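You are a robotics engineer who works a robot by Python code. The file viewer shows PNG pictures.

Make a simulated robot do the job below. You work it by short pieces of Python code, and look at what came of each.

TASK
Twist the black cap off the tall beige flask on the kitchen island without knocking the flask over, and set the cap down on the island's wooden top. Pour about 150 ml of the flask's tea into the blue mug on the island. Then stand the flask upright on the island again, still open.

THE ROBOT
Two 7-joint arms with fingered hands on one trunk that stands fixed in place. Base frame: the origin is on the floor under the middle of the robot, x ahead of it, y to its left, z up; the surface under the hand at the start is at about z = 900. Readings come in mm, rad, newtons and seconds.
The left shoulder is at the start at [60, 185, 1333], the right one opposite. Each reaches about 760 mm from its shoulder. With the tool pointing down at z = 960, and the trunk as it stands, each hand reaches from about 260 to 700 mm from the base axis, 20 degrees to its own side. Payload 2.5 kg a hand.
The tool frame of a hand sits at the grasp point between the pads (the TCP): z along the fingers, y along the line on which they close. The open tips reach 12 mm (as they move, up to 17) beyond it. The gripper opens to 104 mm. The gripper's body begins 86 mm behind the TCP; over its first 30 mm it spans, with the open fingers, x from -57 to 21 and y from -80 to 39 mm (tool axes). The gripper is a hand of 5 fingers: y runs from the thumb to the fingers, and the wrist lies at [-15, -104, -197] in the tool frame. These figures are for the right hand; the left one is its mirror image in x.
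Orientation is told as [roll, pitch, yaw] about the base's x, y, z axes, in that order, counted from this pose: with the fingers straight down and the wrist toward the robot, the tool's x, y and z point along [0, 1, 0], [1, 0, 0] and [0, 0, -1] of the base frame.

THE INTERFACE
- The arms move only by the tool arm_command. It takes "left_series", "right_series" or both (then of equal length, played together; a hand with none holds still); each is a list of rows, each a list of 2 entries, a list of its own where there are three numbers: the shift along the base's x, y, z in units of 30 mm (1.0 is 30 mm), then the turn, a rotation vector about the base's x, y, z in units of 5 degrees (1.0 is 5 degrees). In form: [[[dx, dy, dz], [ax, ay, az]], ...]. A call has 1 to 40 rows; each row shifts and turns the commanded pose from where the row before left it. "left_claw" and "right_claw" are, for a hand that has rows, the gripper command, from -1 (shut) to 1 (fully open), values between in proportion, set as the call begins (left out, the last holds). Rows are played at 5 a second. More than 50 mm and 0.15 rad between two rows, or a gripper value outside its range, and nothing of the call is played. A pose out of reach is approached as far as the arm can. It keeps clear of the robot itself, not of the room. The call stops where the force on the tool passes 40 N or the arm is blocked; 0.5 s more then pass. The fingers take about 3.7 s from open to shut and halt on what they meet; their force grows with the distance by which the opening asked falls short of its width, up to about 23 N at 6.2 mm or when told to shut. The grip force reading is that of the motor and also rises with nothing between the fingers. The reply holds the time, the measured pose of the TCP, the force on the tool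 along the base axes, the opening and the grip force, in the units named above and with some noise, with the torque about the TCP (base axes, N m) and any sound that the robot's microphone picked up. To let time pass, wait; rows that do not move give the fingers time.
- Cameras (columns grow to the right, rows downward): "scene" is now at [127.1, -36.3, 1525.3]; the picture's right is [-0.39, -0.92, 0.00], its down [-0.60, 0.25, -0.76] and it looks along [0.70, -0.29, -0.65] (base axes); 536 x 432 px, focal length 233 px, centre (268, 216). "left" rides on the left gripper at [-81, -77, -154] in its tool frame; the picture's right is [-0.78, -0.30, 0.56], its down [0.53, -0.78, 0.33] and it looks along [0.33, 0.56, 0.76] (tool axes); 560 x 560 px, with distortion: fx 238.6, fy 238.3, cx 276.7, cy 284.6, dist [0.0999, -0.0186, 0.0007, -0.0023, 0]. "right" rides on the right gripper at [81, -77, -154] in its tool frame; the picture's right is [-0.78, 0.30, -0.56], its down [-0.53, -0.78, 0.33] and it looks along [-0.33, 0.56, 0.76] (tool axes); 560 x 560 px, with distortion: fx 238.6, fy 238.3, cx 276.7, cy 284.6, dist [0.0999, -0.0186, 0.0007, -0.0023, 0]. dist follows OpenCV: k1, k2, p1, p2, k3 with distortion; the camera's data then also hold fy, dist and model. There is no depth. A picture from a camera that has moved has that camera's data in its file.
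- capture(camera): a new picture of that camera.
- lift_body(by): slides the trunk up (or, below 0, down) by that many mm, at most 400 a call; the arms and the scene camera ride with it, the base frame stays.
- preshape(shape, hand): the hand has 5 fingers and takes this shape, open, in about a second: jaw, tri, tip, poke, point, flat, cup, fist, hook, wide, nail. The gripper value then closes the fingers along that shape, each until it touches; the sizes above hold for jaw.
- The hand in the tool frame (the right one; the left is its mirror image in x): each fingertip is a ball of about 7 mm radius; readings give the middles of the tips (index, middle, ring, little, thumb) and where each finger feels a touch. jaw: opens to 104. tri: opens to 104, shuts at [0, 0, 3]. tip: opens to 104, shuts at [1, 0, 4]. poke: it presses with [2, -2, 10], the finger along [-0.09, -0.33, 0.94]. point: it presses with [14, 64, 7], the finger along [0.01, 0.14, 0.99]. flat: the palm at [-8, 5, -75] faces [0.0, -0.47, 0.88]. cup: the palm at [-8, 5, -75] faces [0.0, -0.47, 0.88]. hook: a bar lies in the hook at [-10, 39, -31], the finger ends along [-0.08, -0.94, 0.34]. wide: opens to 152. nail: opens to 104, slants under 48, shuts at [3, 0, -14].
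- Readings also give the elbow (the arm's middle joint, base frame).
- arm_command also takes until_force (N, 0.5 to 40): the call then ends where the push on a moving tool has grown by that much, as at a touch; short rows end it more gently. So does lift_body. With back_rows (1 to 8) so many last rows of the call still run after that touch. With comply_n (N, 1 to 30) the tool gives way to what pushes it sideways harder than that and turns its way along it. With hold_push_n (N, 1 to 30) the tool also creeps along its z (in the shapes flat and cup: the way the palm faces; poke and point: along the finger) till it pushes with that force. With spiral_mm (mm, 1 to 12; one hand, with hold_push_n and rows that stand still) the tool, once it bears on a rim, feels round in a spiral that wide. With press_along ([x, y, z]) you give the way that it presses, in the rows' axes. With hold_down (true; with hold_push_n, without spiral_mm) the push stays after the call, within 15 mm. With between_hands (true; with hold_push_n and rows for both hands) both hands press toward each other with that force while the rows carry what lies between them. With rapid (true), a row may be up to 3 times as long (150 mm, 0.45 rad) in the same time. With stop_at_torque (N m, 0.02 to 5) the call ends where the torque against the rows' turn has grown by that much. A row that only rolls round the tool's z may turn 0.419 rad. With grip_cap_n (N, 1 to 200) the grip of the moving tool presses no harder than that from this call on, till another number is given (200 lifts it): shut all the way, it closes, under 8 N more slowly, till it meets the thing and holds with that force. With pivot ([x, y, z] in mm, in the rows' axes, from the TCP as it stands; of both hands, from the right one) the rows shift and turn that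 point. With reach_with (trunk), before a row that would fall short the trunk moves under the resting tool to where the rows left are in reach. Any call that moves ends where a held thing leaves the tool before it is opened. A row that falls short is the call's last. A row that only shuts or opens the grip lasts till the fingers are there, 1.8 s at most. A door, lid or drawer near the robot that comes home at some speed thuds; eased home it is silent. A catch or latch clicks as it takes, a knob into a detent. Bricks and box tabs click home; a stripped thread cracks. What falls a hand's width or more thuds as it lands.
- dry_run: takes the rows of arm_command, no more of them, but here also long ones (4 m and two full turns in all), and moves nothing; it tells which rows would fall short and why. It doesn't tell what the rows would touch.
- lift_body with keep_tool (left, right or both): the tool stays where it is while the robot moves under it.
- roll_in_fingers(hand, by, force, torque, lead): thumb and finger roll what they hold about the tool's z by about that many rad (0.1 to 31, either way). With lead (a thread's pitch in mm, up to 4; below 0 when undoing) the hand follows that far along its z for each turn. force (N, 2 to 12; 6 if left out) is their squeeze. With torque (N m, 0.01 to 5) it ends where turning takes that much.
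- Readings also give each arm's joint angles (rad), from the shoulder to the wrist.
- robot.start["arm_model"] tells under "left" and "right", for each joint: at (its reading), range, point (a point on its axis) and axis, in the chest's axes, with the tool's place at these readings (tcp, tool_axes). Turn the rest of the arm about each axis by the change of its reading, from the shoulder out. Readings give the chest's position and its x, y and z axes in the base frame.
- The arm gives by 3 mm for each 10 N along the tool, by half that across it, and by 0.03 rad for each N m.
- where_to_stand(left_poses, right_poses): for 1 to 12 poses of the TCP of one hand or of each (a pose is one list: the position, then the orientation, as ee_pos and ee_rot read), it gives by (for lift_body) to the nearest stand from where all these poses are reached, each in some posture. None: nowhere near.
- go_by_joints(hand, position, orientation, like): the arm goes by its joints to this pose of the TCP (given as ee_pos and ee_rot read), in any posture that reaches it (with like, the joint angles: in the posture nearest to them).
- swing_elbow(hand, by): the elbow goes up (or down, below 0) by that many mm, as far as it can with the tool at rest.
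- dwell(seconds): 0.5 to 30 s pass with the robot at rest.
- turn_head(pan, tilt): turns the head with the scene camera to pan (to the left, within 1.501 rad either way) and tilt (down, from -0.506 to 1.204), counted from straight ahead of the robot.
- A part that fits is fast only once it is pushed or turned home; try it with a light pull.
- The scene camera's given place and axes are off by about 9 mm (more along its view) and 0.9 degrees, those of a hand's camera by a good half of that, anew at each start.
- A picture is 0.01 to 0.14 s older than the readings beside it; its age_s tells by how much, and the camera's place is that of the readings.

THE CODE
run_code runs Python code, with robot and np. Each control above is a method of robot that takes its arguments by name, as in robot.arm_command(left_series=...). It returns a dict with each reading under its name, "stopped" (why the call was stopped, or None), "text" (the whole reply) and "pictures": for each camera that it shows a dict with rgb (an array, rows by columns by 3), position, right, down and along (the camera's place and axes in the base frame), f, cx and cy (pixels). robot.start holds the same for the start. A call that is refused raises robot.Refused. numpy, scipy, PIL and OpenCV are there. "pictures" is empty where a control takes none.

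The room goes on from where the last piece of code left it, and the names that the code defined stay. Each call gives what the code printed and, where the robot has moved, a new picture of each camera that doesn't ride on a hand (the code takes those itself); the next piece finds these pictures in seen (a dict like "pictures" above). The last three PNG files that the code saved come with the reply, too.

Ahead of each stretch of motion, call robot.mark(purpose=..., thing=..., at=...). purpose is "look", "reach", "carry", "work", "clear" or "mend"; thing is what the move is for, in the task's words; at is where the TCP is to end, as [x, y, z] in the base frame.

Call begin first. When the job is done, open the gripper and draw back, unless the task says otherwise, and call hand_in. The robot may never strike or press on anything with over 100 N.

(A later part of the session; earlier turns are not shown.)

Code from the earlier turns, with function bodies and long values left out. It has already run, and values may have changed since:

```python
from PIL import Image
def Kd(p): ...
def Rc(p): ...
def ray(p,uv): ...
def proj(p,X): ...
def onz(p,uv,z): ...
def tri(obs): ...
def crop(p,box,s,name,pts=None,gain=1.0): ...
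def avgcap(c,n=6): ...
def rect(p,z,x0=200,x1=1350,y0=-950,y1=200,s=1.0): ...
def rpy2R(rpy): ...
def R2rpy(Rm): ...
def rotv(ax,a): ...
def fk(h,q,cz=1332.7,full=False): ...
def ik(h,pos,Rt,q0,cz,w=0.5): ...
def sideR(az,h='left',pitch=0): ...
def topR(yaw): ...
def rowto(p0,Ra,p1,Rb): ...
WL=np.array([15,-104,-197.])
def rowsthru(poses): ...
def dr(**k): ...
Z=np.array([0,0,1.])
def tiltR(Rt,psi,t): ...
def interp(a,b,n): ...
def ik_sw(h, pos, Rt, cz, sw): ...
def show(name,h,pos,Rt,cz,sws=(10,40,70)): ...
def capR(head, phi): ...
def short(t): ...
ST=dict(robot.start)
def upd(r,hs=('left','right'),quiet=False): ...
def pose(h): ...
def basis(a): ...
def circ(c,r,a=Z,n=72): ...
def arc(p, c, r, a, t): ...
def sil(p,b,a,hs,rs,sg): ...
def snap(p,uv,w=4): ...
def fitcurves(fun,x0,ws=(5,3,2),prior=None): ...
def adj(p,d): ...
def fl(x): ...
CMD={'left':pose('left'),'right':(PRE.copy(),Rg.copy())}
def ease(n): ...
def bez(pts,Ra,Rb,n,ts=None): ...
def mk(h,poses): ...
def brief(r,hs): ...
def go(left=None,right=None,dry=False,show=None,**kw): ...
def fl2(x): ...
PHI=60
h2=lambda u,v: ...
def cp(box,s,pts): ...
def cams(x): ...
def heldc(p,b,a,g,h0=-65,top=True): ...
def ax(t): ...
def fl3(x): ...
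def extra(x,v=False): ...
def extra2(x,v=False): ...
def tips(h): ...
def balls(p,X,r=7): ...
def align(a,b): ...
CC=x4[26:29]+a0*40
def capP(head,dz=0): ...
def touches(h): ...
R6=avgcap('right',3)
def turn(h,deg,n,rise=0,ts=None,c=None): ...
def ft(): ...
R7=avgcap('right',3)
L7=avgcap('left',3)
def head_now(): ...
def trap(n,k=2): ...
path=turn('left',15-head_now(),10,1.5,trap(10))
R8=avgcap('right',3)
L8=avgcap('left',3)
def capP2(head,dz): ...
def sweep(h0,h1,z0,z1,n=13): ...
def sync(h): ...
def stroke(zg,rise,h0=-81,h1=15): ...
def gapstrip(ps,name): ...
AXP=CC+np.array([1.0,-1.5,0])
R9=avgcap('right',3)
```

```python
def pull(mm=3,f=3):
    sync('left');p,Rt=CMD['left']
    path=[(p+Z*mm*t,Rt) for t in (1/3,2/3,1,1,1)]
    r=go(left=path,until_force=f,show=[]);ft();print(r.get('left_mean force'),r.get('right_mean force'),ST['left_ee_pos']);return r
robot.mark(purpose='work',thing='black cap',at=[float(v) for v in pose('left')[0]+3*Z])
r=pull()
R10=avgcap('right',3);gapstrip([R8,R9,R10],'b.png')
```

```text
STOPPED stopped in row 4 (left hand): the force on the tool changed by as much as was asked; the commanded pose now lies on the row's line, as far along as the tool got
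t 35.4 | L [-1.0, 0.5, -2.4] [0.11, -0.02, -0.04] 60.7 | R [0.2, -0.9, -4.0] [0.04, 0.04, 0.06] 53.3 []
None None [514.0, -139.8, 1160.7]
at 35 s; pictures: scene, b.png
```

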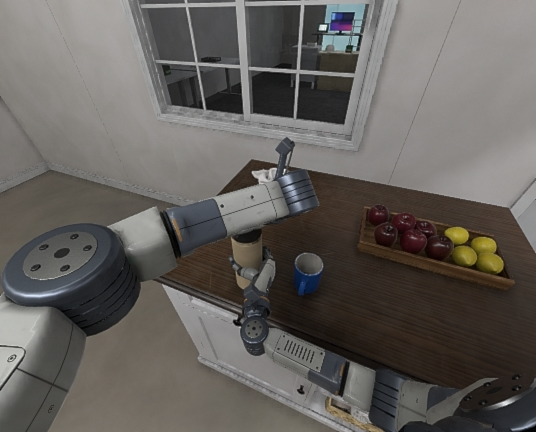

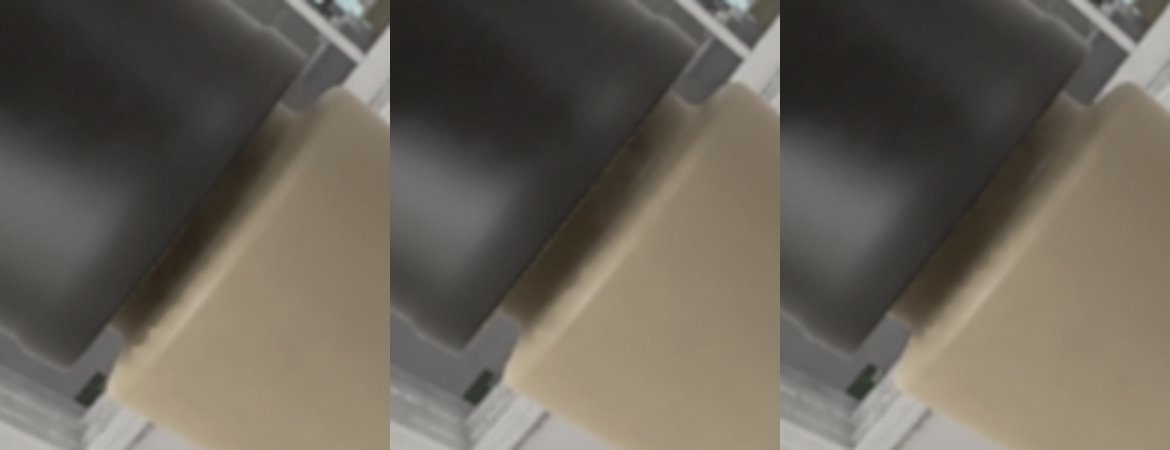

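```python
AXP=CC+np.array([0.5,-1.2,0])
stroke(1.5,4.2)
R11=avgcap('right',3)
crop(R11,(0,0,560,560),2,'a.png',gain=1.3);gapstrip([R8,R10,R11],'b.png')
```

```text
t 36.7 | L [-0.1, -0.2, 0.6] [0.03, 0.02, -0.01] 86.2 | R [0.3, 0.0, -5.8] [0.02, -0.14, 0.0] 53.7 []
t 39.7 | L [0.0, -0.1, -0.1] [0.05, -0.02, 0.0] 85.9 | R [0.5, -0.6, -5.2] [0.04, -0.14, 0.0] 54.2 []
t 41.9 | L [0.2, -1.4, 0.5] [0.07, 0.08, -0.03] 62.3 | R [0.2, 1.9, -6.7] [-0.25, -0.22, 0.01] 53.8 []
[[-9.7, 37.3, 4.1], [7.1, 35.4, 5.2], None, None, [-1.5, -35.2, 3.1]]
t: 45.1
left_ee_pos: [513.1, -139.1, 1161.8]
left_ee_rot: [-0.519, -0.005, 1.074]
left_force: [-1.0, -1.8, -5.7]
left_mean force: [-1.08, -1.55, -5.92]
left_torque: [-0.08, 0.09, -0.08]
left_gripper_width: 61.8
left_grasp_force: 23.3
left_fingertips: [[-8.2, 39.9, 4.3], [8.0, 38.9, 3.1], [25.3, -3.9, -65.0], [36.5, -5.1, -71.1], [0.3, -39.3, 3.2]]
left_touch: [[-8.3, 35.4, 4.5], [6.3, 35.2, 4.8], -, -, [0.1, -35.8, 2.5]]
left_joint angles: [1.614, -0.349, -1.656, 1.075, -2.251, 1.766, -0.525]
left_elbow: [307.5, 73.6, 1344.4]
right_ee_pos: [535.9, -135.5, 1030.7]
right_ee_rot: [1.507, -0.008, -1.306]
right_force: [0.7, 1.8, 0.1]
right_mean force: [0.61, 1.69, -0.19]
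right_torque: [-0.2, 0.06, 0.07]
right_gripper_width: 53.8
right_grasp_force: 23.1
right_fingertips: [[6.4, 31.1, 3.8], [-10.7, 30.5, 3.9], [-28.1, 32.2, 0.2], [-41.3, 43.0, -12.4], [0.8, -39.7, 2.3]]
right_touch: [[6.5, 29.9, -5.7], [-10.8, 26.4, 0.5], [-28.4, 29.2, -2.6], [-44.5, 30.1, -32.0], [1.3, -38.2, -20.7]]
right_joint angles: [0.166, 0.284, -0.752, 1.517, 1.881, 1.082, 0.068]
right_elbow: [120.0, -249.1, 1080.0]
left joints allow a turn about the tool's z of: [3.316, -0.175]
chest position: [0.6, -0.5, 1331.7]
at 45 s; pictures: scene, a.png, b.png
```

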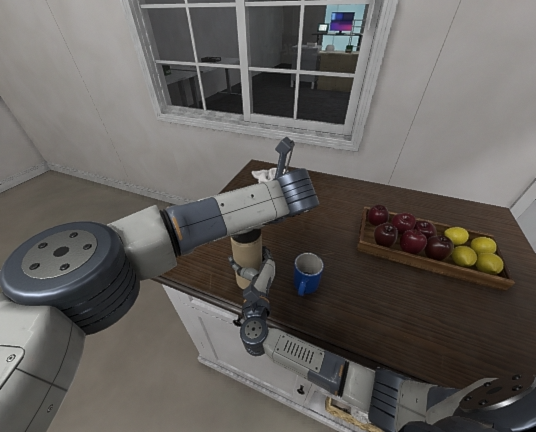

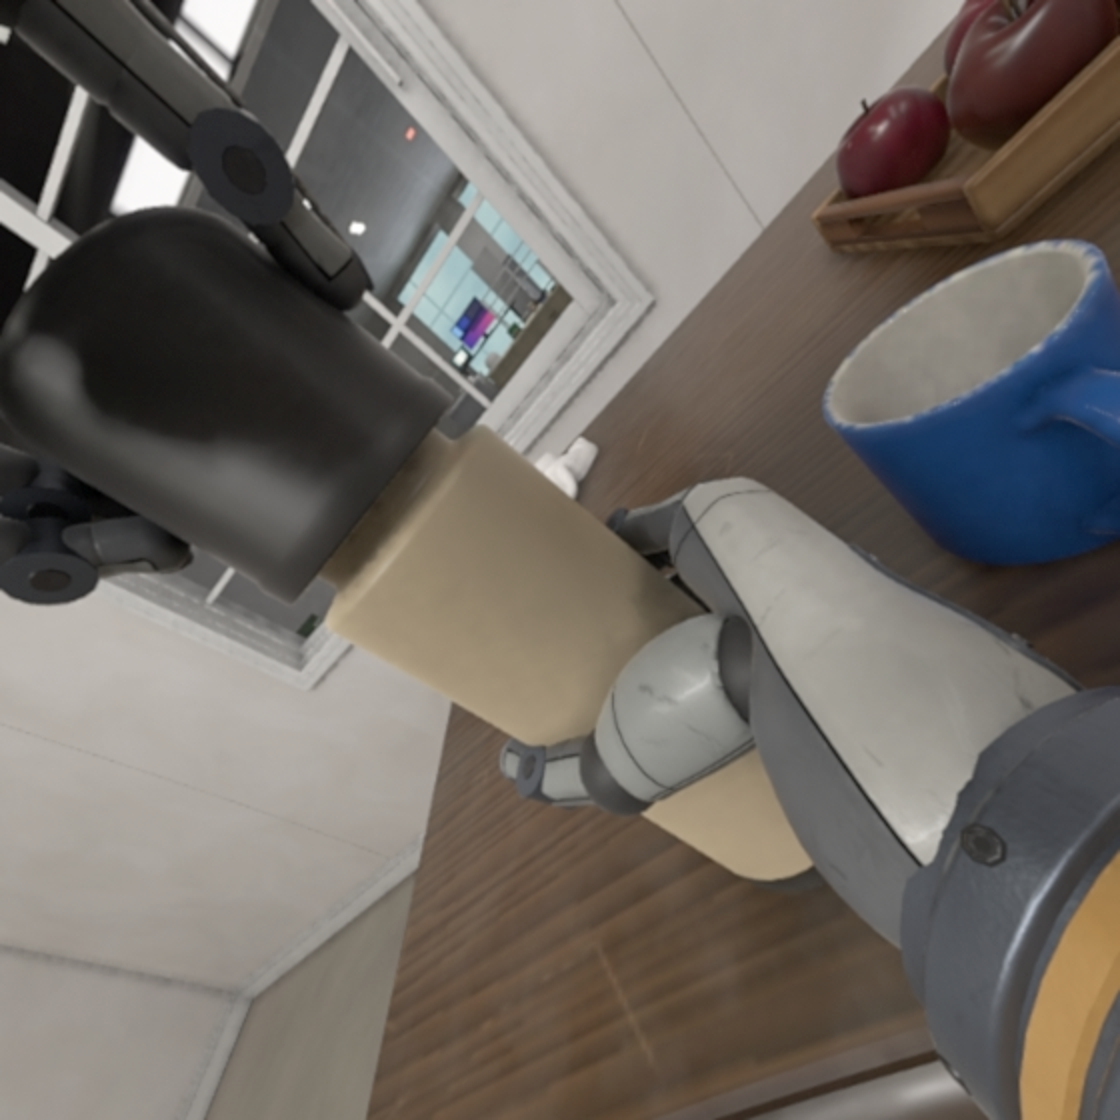

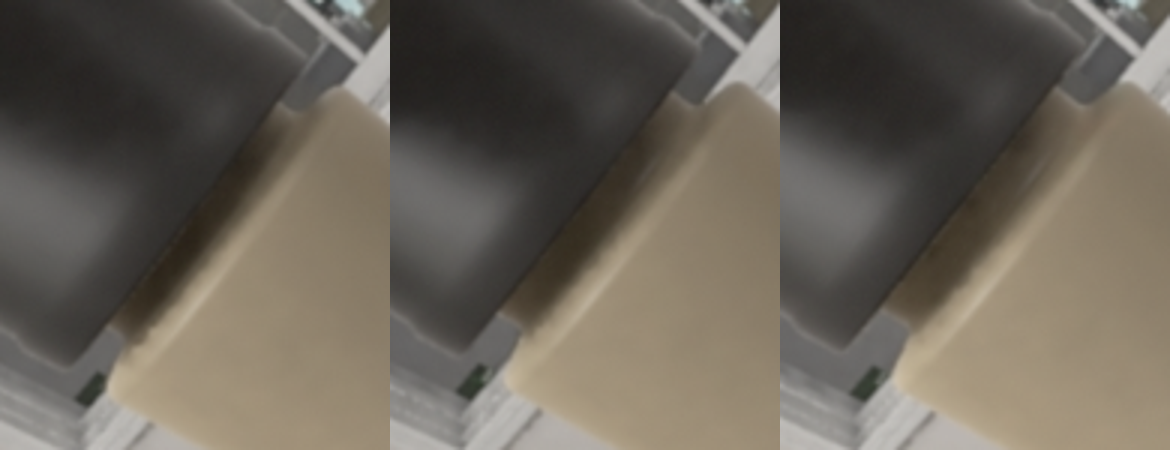

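```python
stroke(2.8,3.5)
R12=avgcap('right',3)
gapstrip([R10,R11,R12],'b.png')
```

```text
t 47.7 | L [1.0, -0.8, -0.2] [0.03, -0.01, 0.01] 88.4 | R [-0.1, 0.3, -5.7] [0.02, -0.13, -0.03] 53.8 []
t 50.9 | L [1.3, -0.9, -0.1] [0.02, -0.01, 0.01] 88.1 | R [-0.6, -0.1, -6.2] [0.01, -0.1, -0.06] 53.8 []
t 53.0 | L [0.3, -0.4, 0.6] [0.03, 0.03, -0.04] 63.7 | R [-0.6, 1.2, -6.2] [0.02, -0.16, 0.04] 53.8 []
[[-8.3, 40.9, 2.2], [8.1, 38.3, 3.9], None, None, [-0.5, -32.9, 4.5]]
t: 56.2
left_ee_pos: [512.6, -139.9, 1163.6]
left_ee_rot: [-0.524, -0.001, 1.071]
left_force: [-2.3, -2.3, 2.6]
left_mean force: [-2.21, -2.57, 2.48]
left_torque: [0.0, 0.03, -0.02]
left_gripper_width: 61.9
left_grasp_force: 23.0
left_fingertips: [[-8.6, 43.8, 5.0], [9.0, 42.1, 3.7], [25.5, -5.3, -64.8], [36.3, -4.7, -70.1], [0.7, -36.4, 2.9]]
left_touch: [[-8.0, 40.2, 2.8], [7.8, 38.3, 3.7], -, -, [-1.8, -33.5, 5.0]]
left_joint angles: [1.62, -0.34, -1.655, 1.091, -2.253, 1.768, -0.517]
left_elbow: [309.9, 75.9, 1340.0]
right_ee_pos: [536.9, -136.2, 1029.2]
right_ee_rot: [1.507, -0.01, -1.307]
right_force: [1.9, 1.7, -8.8]
right_mean force: [2.02, 2.24, -8.25]
right_torque: [-0.26, 0.07, 0.0]
right_gripper_width: 53.1
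right_grasp_force: 23.2
right_fingertips: [[6.0, 30.1, 4.2], [-10.7, 29.8, 4.3], [-28.0, 32.4, 0.1], [-42.4, 44.0, -12.6], [-1.3, -38.8, 2.6]]
right_touch: [[6.1, 29.8, -4.8], [-11.8, 25.9, 1.5], [-28.3, 28.2, -3.8], [-44.3, 31.1, -30.9], [0.7, -39.1, -21.9]]
right_joint angles: [0.168, 0.283, -0.754, 1.513, 1.878, 1.082, 0.068]
right_elbow: [119.2, -245.4, 1077.7]
left joints allow a turn about the tool's z of: [3.316, -0.175]
chest position: [0.6, -0.6, 1331.7]
at 56 s; pictures: scene, b.png
```

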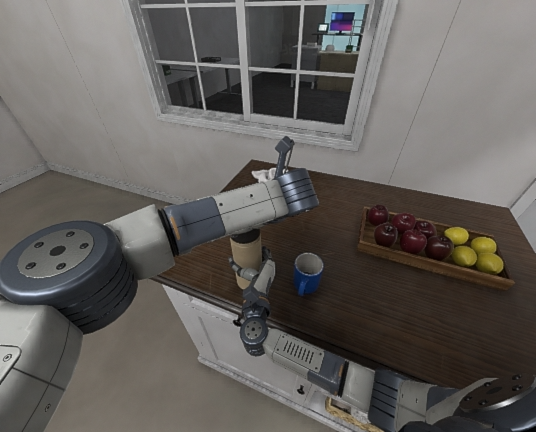

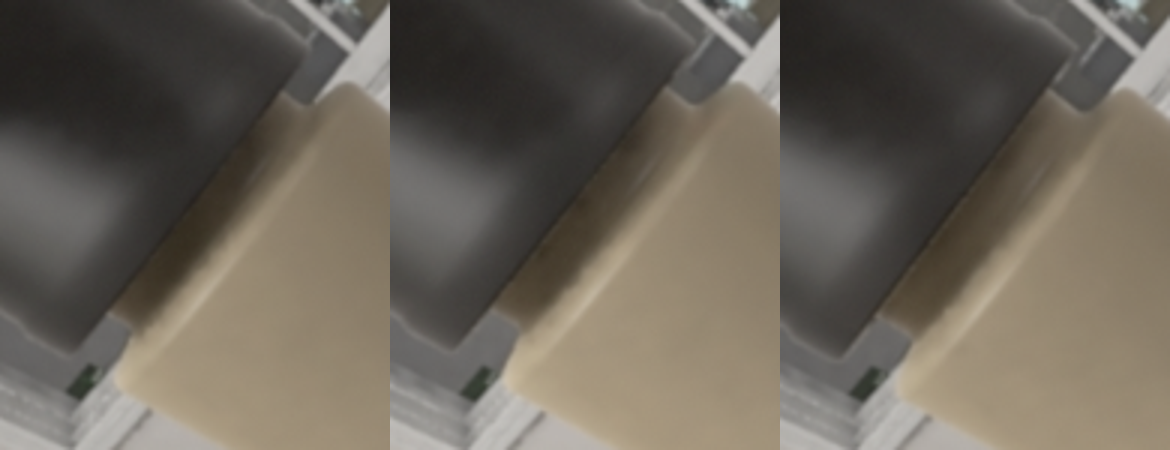

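```python
def pull(mm=6,f=7,side=(0,0)):
    sync('left');p,Rt=CMD['left']
    path=[(p+Z*mm*t+np.r_[side,0]*min(1,2*t),Rt) for t in (1/6,2/6,3/6,4/6,5/6,1,1,1)]
    r=go(left=path,until_force=f,show=[]);ft();print(r.get('left_mean force'),r.get('right_mean force'),ST['left_ee_pos'],ST['right_ee_pos']);return r
robot.mark(purpose='work',thing='black cap',at=[float(v) for v in pose('left')[0]+6*Z])
r=pull(6,7,(-.6,-.8))
R13=avgcap('right',3);gapstrip([R11,R12,R13],'b.png')
```

```text
t 58.0 | L [-1.3, -1.7, -0.5] [-0.08, 0.06, -0.02] 61.9 | R [1.5, 1.6, -5.0] [-0.22, 0.03, -0.05] 53.2 []
[-1.68, -2.04, -0.7] [1.68, 2.41, -5.04] [512.2, -139.7, 1167.9] [537.0, -136.7, 1030.7]
at 58 s; pictures: scene, b.png
```

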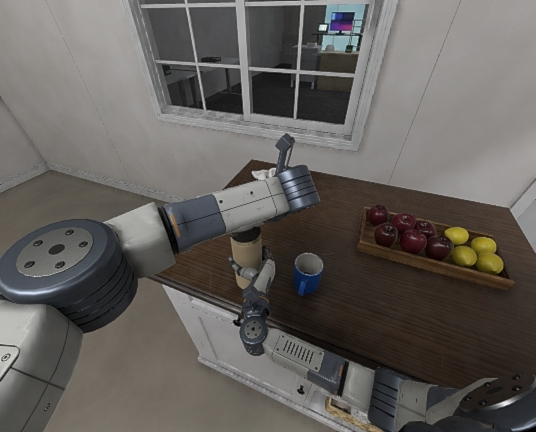

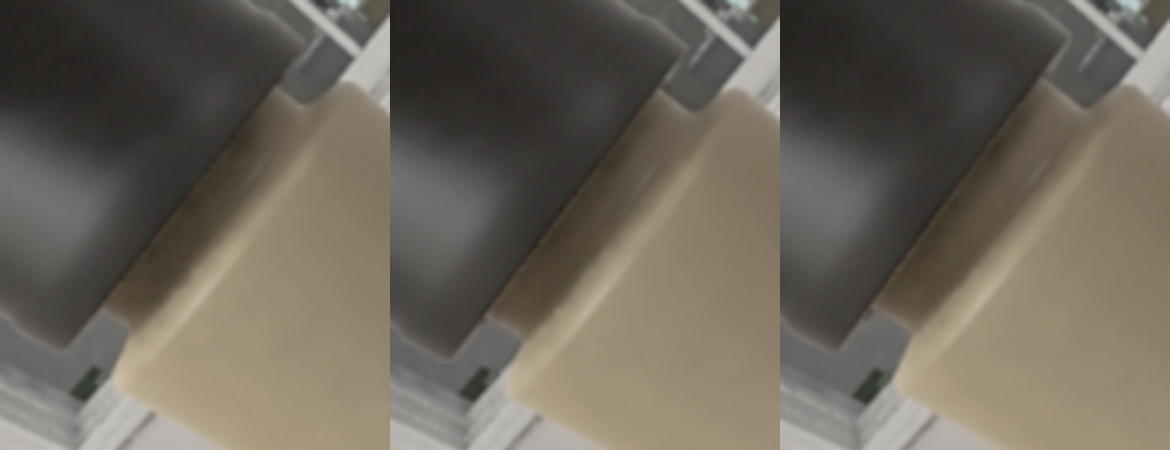

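```python
sync('left');p,Rt=CMD['left']
zs=[2,5,9,14,19,24,29,34,39,44,49,54,59,62]
path=[(p+Z*z+np.array([-1.3,-1.8,0])*min(1,z/5),Rt) for z in zs]
t=go(left=path,dry=True);print(t)
if 'every row' in t:
    robot.mark(purpose='carry',thing='black cap',at=[float(v) for v in path[-1][0]])
    r=go(left=path,until_force=6,show=['left','right'])
    R14=avgcap('right',4);L14=avgcap('left',4);S14=avgcap('scene',4)
    crop(R14,(0,0,560,560),2,'a.png',gain=1.3);crop(L14,(130,250,440,560),3,'b.png',gain=1.3)
```

```text
every row is in reach
t: 61.3
left_ee_pos: [512.8, -140.9, 1231.3]
left_ee_rot: [-0.521, -0.002, 1.072]
left_force: [-0.3, 0.1, -0.8]
left_torque: [-0.02, 0.02, 0.02]
left_gripper_width: 61.8
left_grasp_force: 22.4
left_fingertips: [[-8.6, 43.8, 5.0], [8.8, 40.9, 4.6], [25.1, -3.4, -65.6], [36.3, -4.7, -70.1], [-0.5, -37.6, 2.4]]
left_touch: [[-7.7, 40.2, 1.8], [7.9, 37.9, 3.9], -, -, [-0.3, -33.2, 3.9]]
left_joint angles: [1.791, -0.353, -1.599, 1.049, -2.128, 1.808, -0.595]
left_elbow: [299.3, 73.8, 1385.9]
right_ee_pos: [535.1, -136.5, 1029.9]
right_ee_rot: [1.514, -0.001, -1.307]
right_force: [-0.3, 0.1, -5.3]
right_torque: [0.03, -0.14, -0.02]
right_gripper_width: 53.0
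right_grasp_force: 22.9
right_fingertips: [[5.7, 30.9, 4.1], [-10.7, 29.8, 4.3], [-26.6, 33.0, -0.2], [-41.7, 44.6, -13.0], [0.5, -38.9, 2.1]]
right_touch: [[8.2, 34.4, -18.0], [-10.6, 26.5, 0.8], [-26.8, 28.6, -3.8], [-43.3, 30.8, -30.6], [0.1, -37.1, -10.5]]
right_joint angles: [0.164, 0.284, -0.754, 1.513, 1.874, 1.082, 0.082]
right_elbow: [115.8, -244.5, 1078.2]
left joints allow a turn about the tool's z of: [3.316, 0.0]
chest position: [0.7, -0.6, 1332.2]
at 61 s; pictures: scene, a.png, b.png
```

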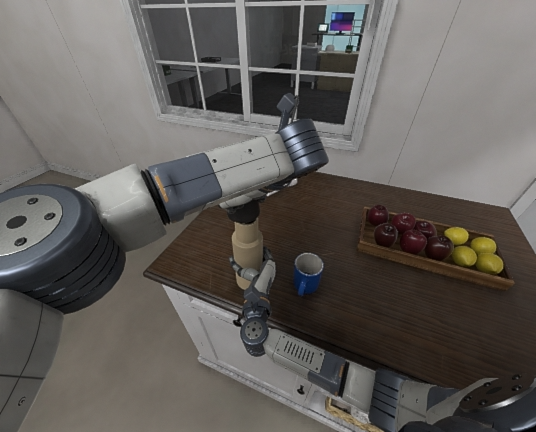

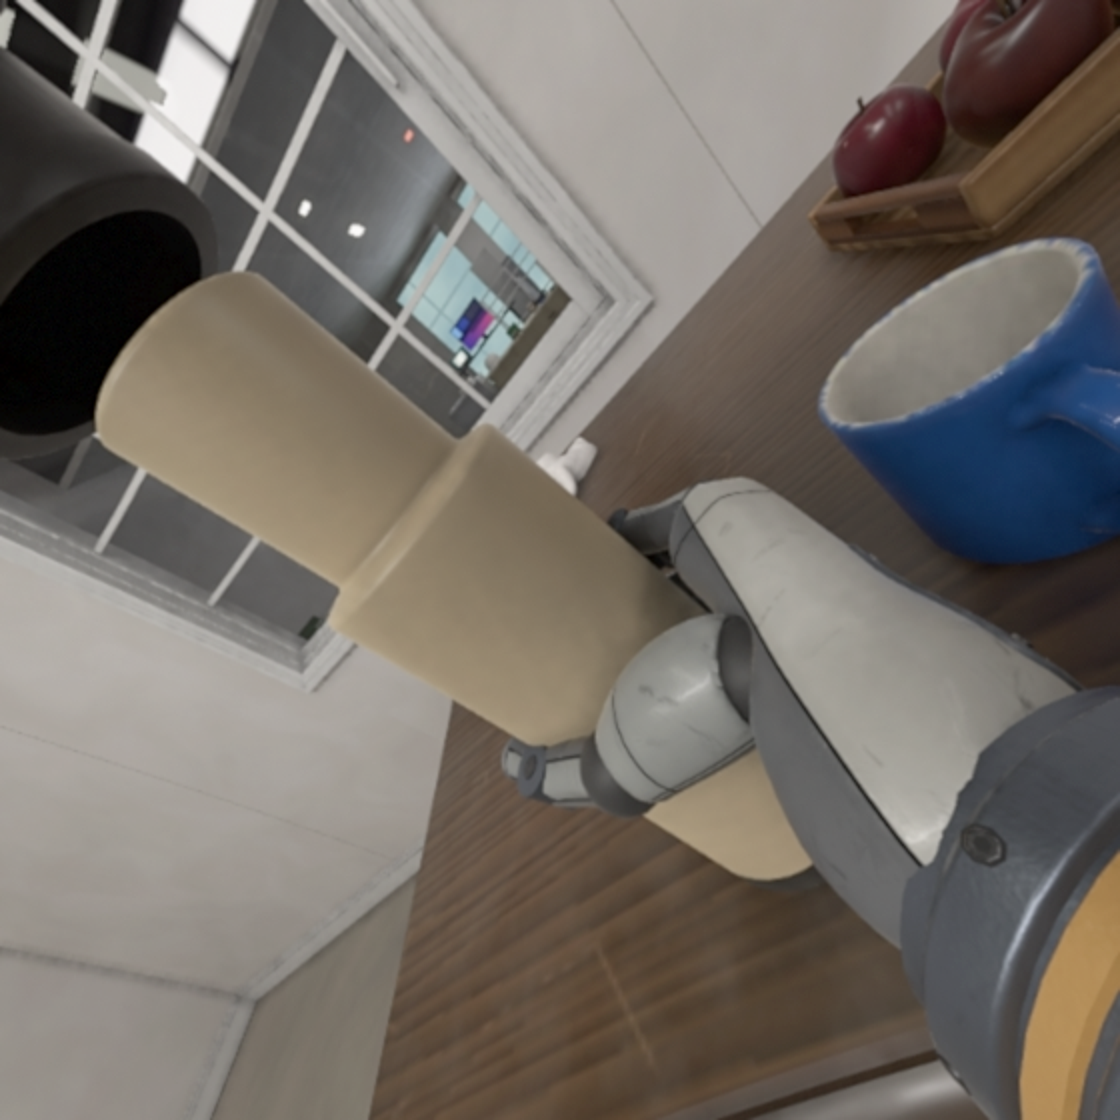

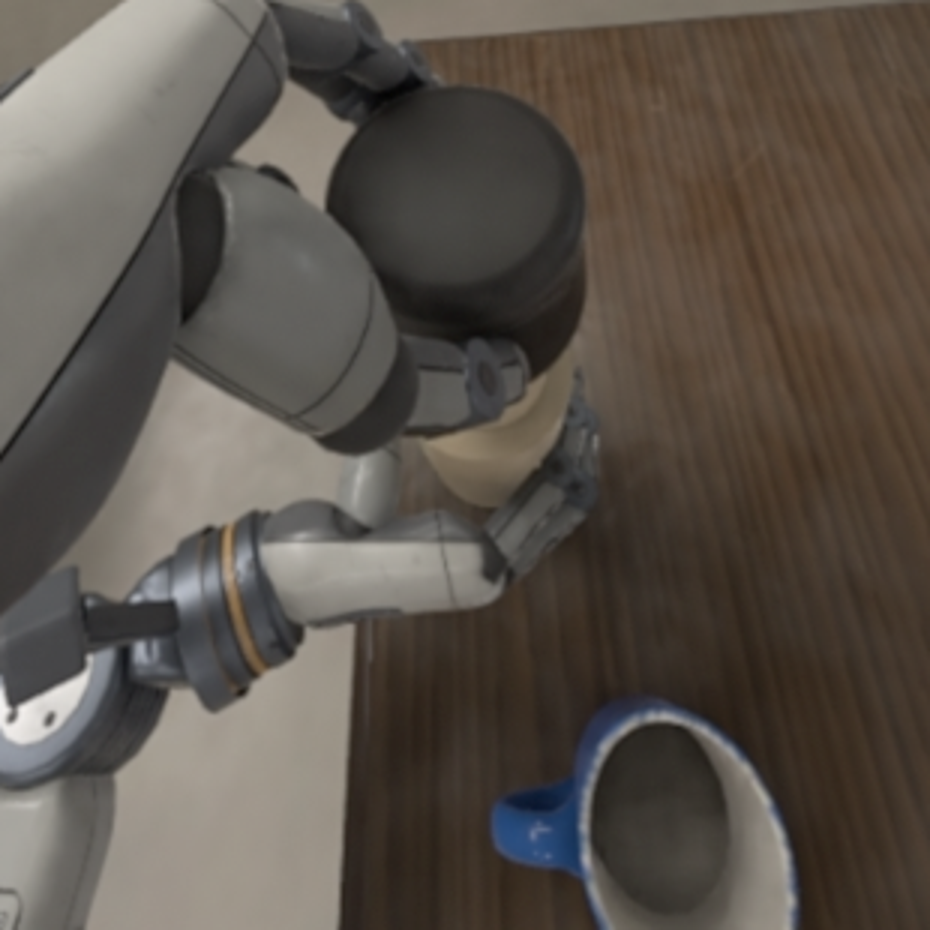

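```python
sync('left');p,Rt=CMD['left']
PUT=np.array([645,-15,958.]);Rp=capR(-30,PHI)
path=bez([p,p+[90,90,15],PUT+[0,0,200],PUT],Rt,Rp,18)
HPL=np.array([[0,0,0],[-81,-77,-154],[15,-104,-197],[0,-60,-90]],float);rad=np.array([38,35,55,35])
for q,Rq in path[::2]:
    W=q+HPL@Rq.T;W[0,2]-=39
    dh=np.linalg.norm(W[:,:2]-[515,-138],axis=1)-38-rad;dv=W[:,2]-1174-np.r_[0,rad[1:]]
    print(q.round(),np.maximum(dh,dv).round())
t=go(left=path+[(PUT-30*Z,Rp)],dry=True);print(t)
if 'every row' in t:
    robot.mark(purpose='carry',thing='black cap',at=[645,-15,943])
    r=go(left=path)
    R15=avgcap('right',4);L15=avgcap('left',4);S15=avgcap('scene',4)
    crop(R15,(0,0,560,560),2,'a.png',gain=1.3);crop(L15,(0,0,560,560),2,'b.png',gain=1.3);crop(S15,(150,190,340,310),6,'c.png',gain=1.3)
```

```text
[ 515. -139. 1232.] [ 19. 196. 166. 101.]
[ 532. -122. 1233.] [ 20. 198. 167. 102.]
[ 559.  -96. 1229.] [ 16. 193. 163.  98.]
[ 588.  -68. 1211.] [ 25. 176. 145.  80.]
[ 613.  -44. 1175.] [ 59. 140. 109.  44.]
[ 630.  -28. 1122.] [84. 87. 60. 50.]
[ 640.  -19. 1059.] [97. 33. 83. 71.]
[ 644.  -16. 1001.] [102.  43.  98.  82.]
[645. -15. 963.] [103.  47. 105.  86.]
every row is in reach
t: 65.4
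left_ee_pos: [643.5, -15.2, 958.5]
left_ee_rot: [-0.529, -0.003, 0.306]
left_force: [0.4, -0.4, -0.6]
left_torque: [0.0, -0.05, -0.02]
left_gripper_width: 61.5
left_grasp_force: 22.9
left_fingertips: [[-8.2, 44.2, 4.3], [8.8, 42.0, 2.8], [25.1, -3.4, -65.6], [36.3, -4.7, -70.1], [1.0, -37.2, 3.1]]
left_touch: [[-8.2, 40.1, 1.6], [6.8, 37.8, 4.9], -, -, [0.9, -33.0, 3.8]]
left_joint angles: [1.22, 0.08, -1.841, 0.688, -2.264, 0.428, -1.466]
left_elbow: [309.2, 185.5, 1236.2]
left joints allow a turn about the tool's z of: [0.349, -0.349]
chest position: [0.7, -0.5, 1332.1]
at 65 s; pictures: scene, a.png, b.png, c.png
```

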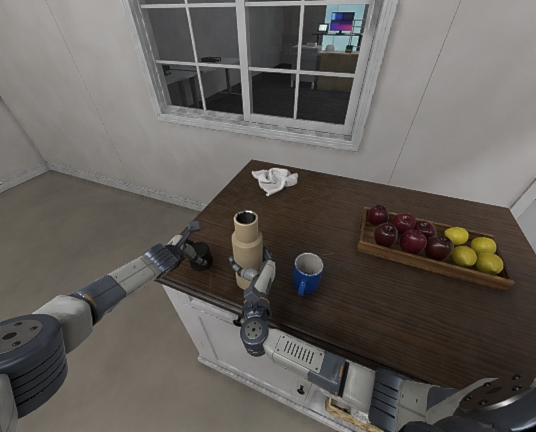

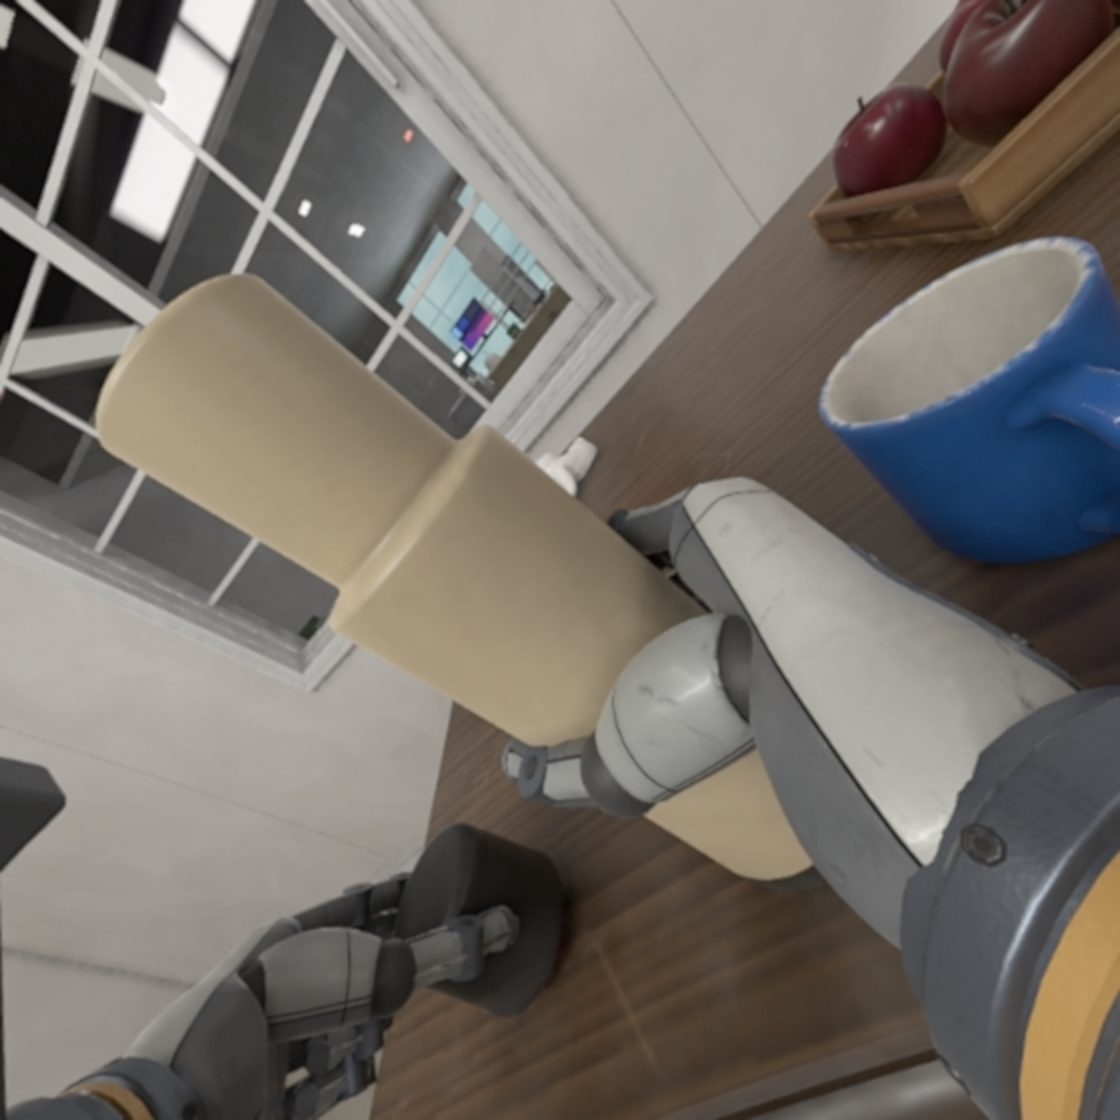

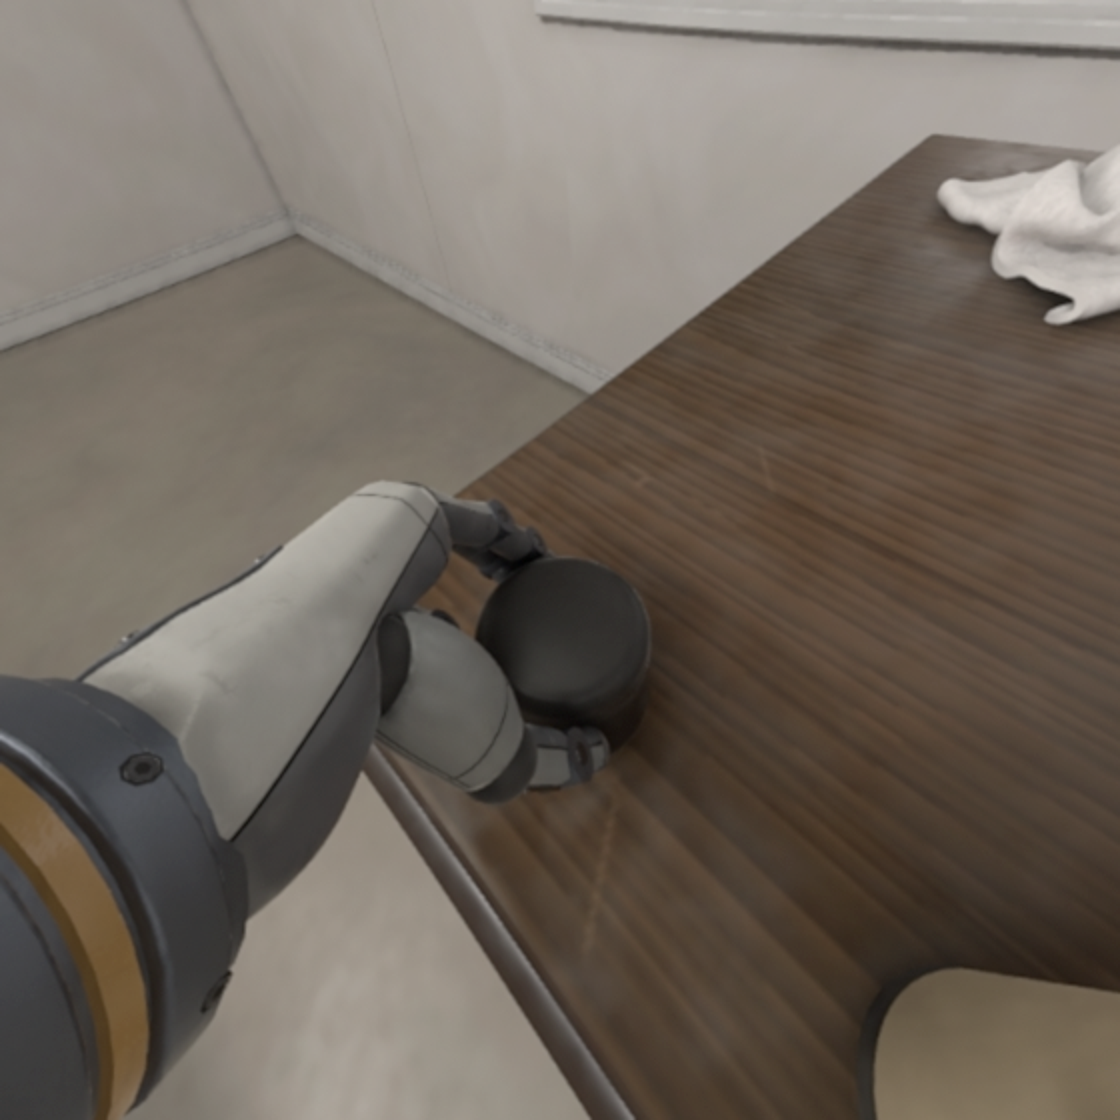

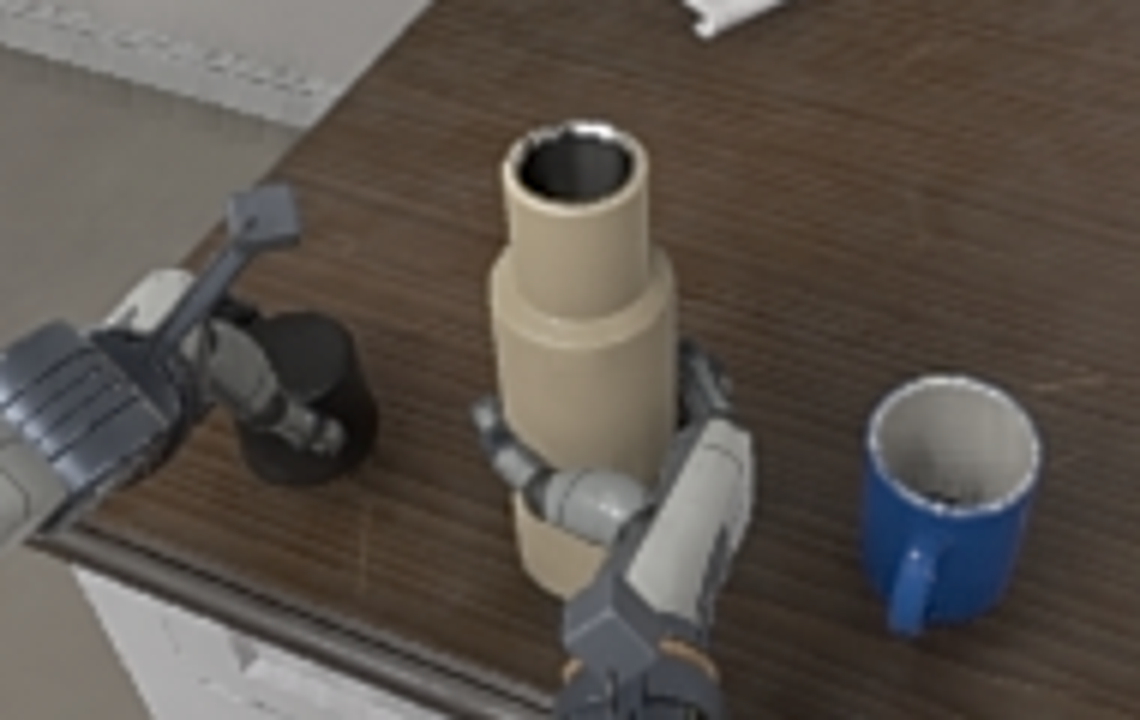

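```python
sync('left');p,Rt=CMD['left']
path=[(p-Z*z,Rt) for z in [4,8,11,13,15,17,19,21,23,25,27,29]]
robot.mark(purpose='carry',thing='black cap',at=[644,-15,943])
r=go(left=path,until_force=2.5)
R16=avgcap('right',3);crop(R16,(130,370,350,560),5,'a.png',gain=1.5)
```

```text
t: 67.2
left_ee_pos: [645.3, -15.7, 944.2]
left_ee_rot: [-0.529, -0.004, 0.306]
left_force: [-0.1, 1.6, 1.3]
left_torque: [0.04, -0.03, -0.01]
left_gripper_width: 61.5
left_grasp_force: 23.3
left_fingertips: [[-8.2, 44.2, 4.3], [8.8, 42.0, 2.8], [25.1, -3.4, -65.6], [36.3, -4.7, -70.1], [-1.1, -36.3, 3.1]]
left_touch: [[-8.2, 39.8, 2.6], [6.6, 37.2, 3.6], -, -, [-2.2, -33.5, 3.7]]
left_joint angles: [1.183, 0.028, -1.843, 0.572, -2.206, 0.379, -1.538]
left_elbow: [309.5, 171.6, 1224.8]
left joints allow a turn about the tool's z of: [0.175, -0.349]
chest position: [0.4, -0.5, 1332.1]
stopped in row 7 (left hand): the force on the tool changed by as much as was asked; the commanded pose now lies on the row's line, as far along as the tool got
STOPPED stopped in row 7 (left hand): the force on the tool changed by as much as was asked; the commanded pose now lies on the row's line, as far along as the tool got
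at 67 s; pictures: scene, a.png
```

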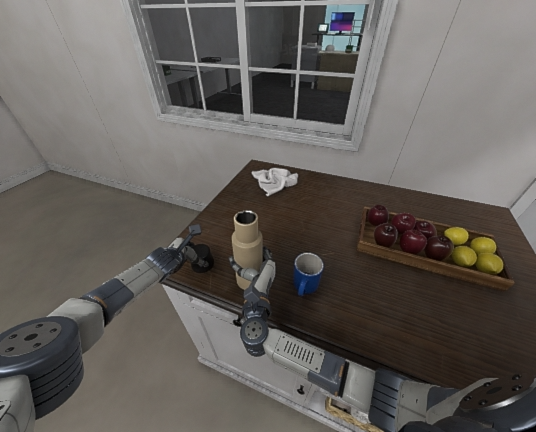

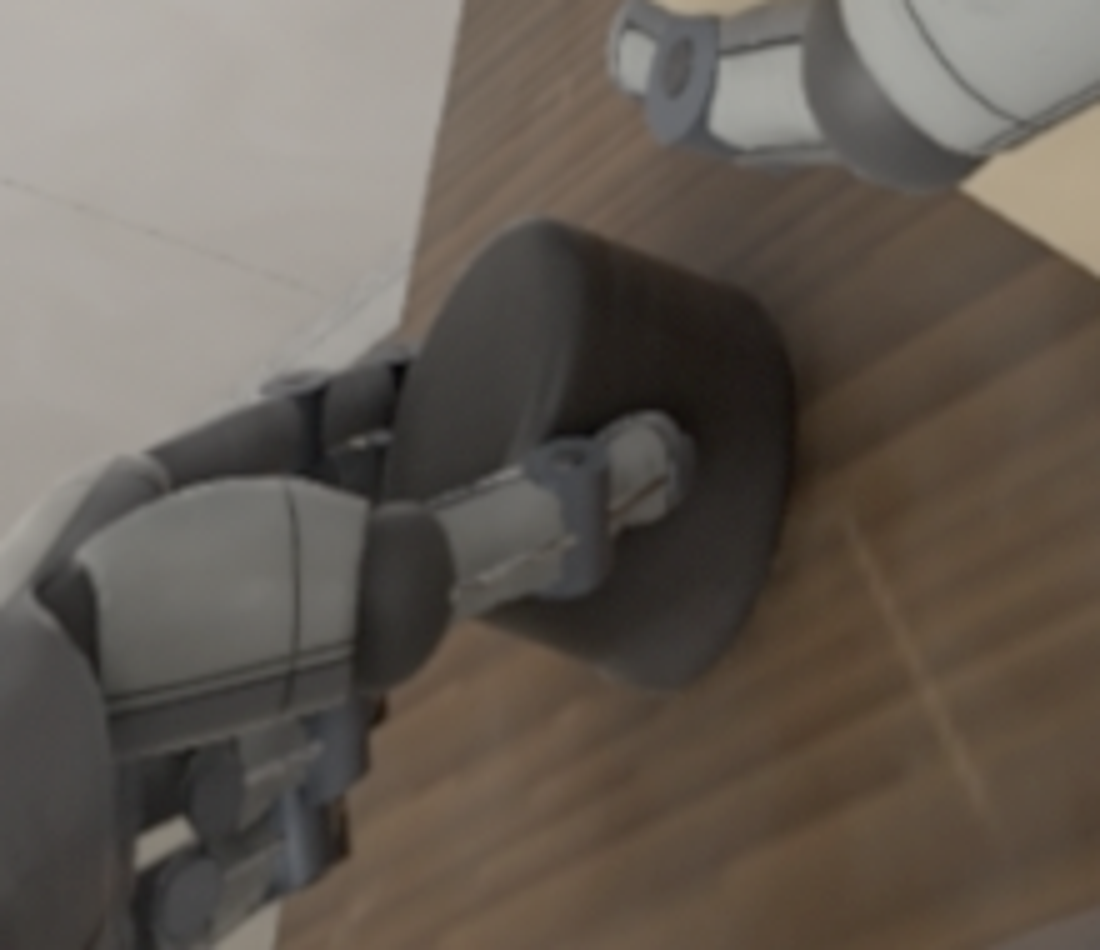

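```python
Ru=capR(-28,PHI);UP=np.array([515.5,-138.5,1420.])-Ru@np.array([-81,-77,-154.])+8*(Ru@np.array([.33,.56,.76]))
robot.mark(purpose='clear',thing='black cap',at=[float(v) for v in UP])
sync('left');go(left=[CMD['left']],left_claw=0.75,show=[]);ft()
sync('left');p,Rt=CMD['left']
path=bez([p,p-70*Rt[:,2]+40*Z,np.r_[p[:2]-[20,-10],UP[2]],UP],Rt,Ru,15)
print(UP)
for q,Rq in path[::2]:
    W=q+np.vstack([HPL,[0,-60,0]])@Rq.T;rr=np.r_[10,rad[1:],10]
    dh=np.linalg.norm(W[:,:2]-[515,-138],axis=1)-38-rr;dv=W[:,2]-1174-rr
    print(q.round(),np.maximum(dh,dv).round())
print(go(left=path,dry=True))
```

```text
t 68.5 | L [0.1, -0.6, 0.5] [0.0, 0.03, -0.01] 90.2 | R [-0.1, 0.0, -5.9] [0.04, -0.16, -0.01] 53.7 []
[ 595.02  -119.177 1239.547]
[645. -14. 948.] [131.  48. 107.  87.  80.]
[642.  -7. 978.] [134.  53. 114.  93.  85.]
[ 637.   -2. 1036.] [135.  55. 119.  96.  87.]
[ 630.   -8. 1111.] [125.  76. 112.  87.  78.]
[ 620.  -31. 1180.] [102. 145. 114.  62.  52.]
[ 609.  -68. 1223.] [ 70. 188. 157.  92.  39.]
[ 599. -103. 1238.] [ 54. 203. 172. 107.  54.]
[ 595. -119. 1240.] [ 56. 204. 174. 108.  56.]
every row is in reach
at 68 s; pictures: scene
```

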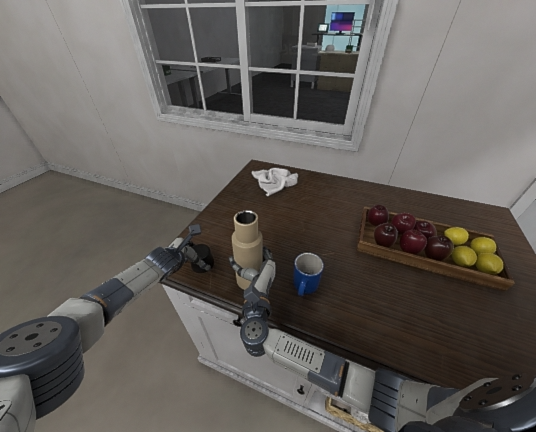

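```python
r=go(left=path)
r=upd(robot.dwell(seconds=4),quiet=True);print(r['right_mean force'],r['left_mean force'],r['right_torque'])
W0=r['right_mean force'][2]
R17=avgcap('right',6);L17=avgcap('left',8);S17=avgcap('scene',8)
crop(L17,(0,0,560,560),2,'a.png',gain=1.3);crop(L17,(250,400,370,520),8,'b.png',gain=2)
```

```text
t: 71.9
left_ee_pos: [595.0, -120.3, 1239.3]
left_ee_rot: [-0.52, -0.002, 0.328]
left_force: [0.2, 0.4, 0.5]
left_torque: [-0.02, -0.03, 0.02]
left_gripper_width: 88.9
left_grasp_force: 0.0
left_fingertips: [[-9.3, 51.7, 4.4], [8.9, 53.2, 4.0], [24.1, -7.3, -56.9], [36.1, -8.1, -61.8], [-0.2, -53.2, 3.6]]
left_joint angles: [1.792, 0.04, -1.642, 1.148, -1.998, 1.101, -1.379]
left_elbow: [322.8, 176.5, 1392.2]
left joints allow a turn about the tool's z of: [0.873, -0.698]
chest position: [0.6, -0.6, 1332.1]
[-0.03, 0.01, -5.67] [-0.01, 0.02, -0.05] [0.01, -0.11, -0.02]
at 76 s; pictures: scene, a.png, b.png
```

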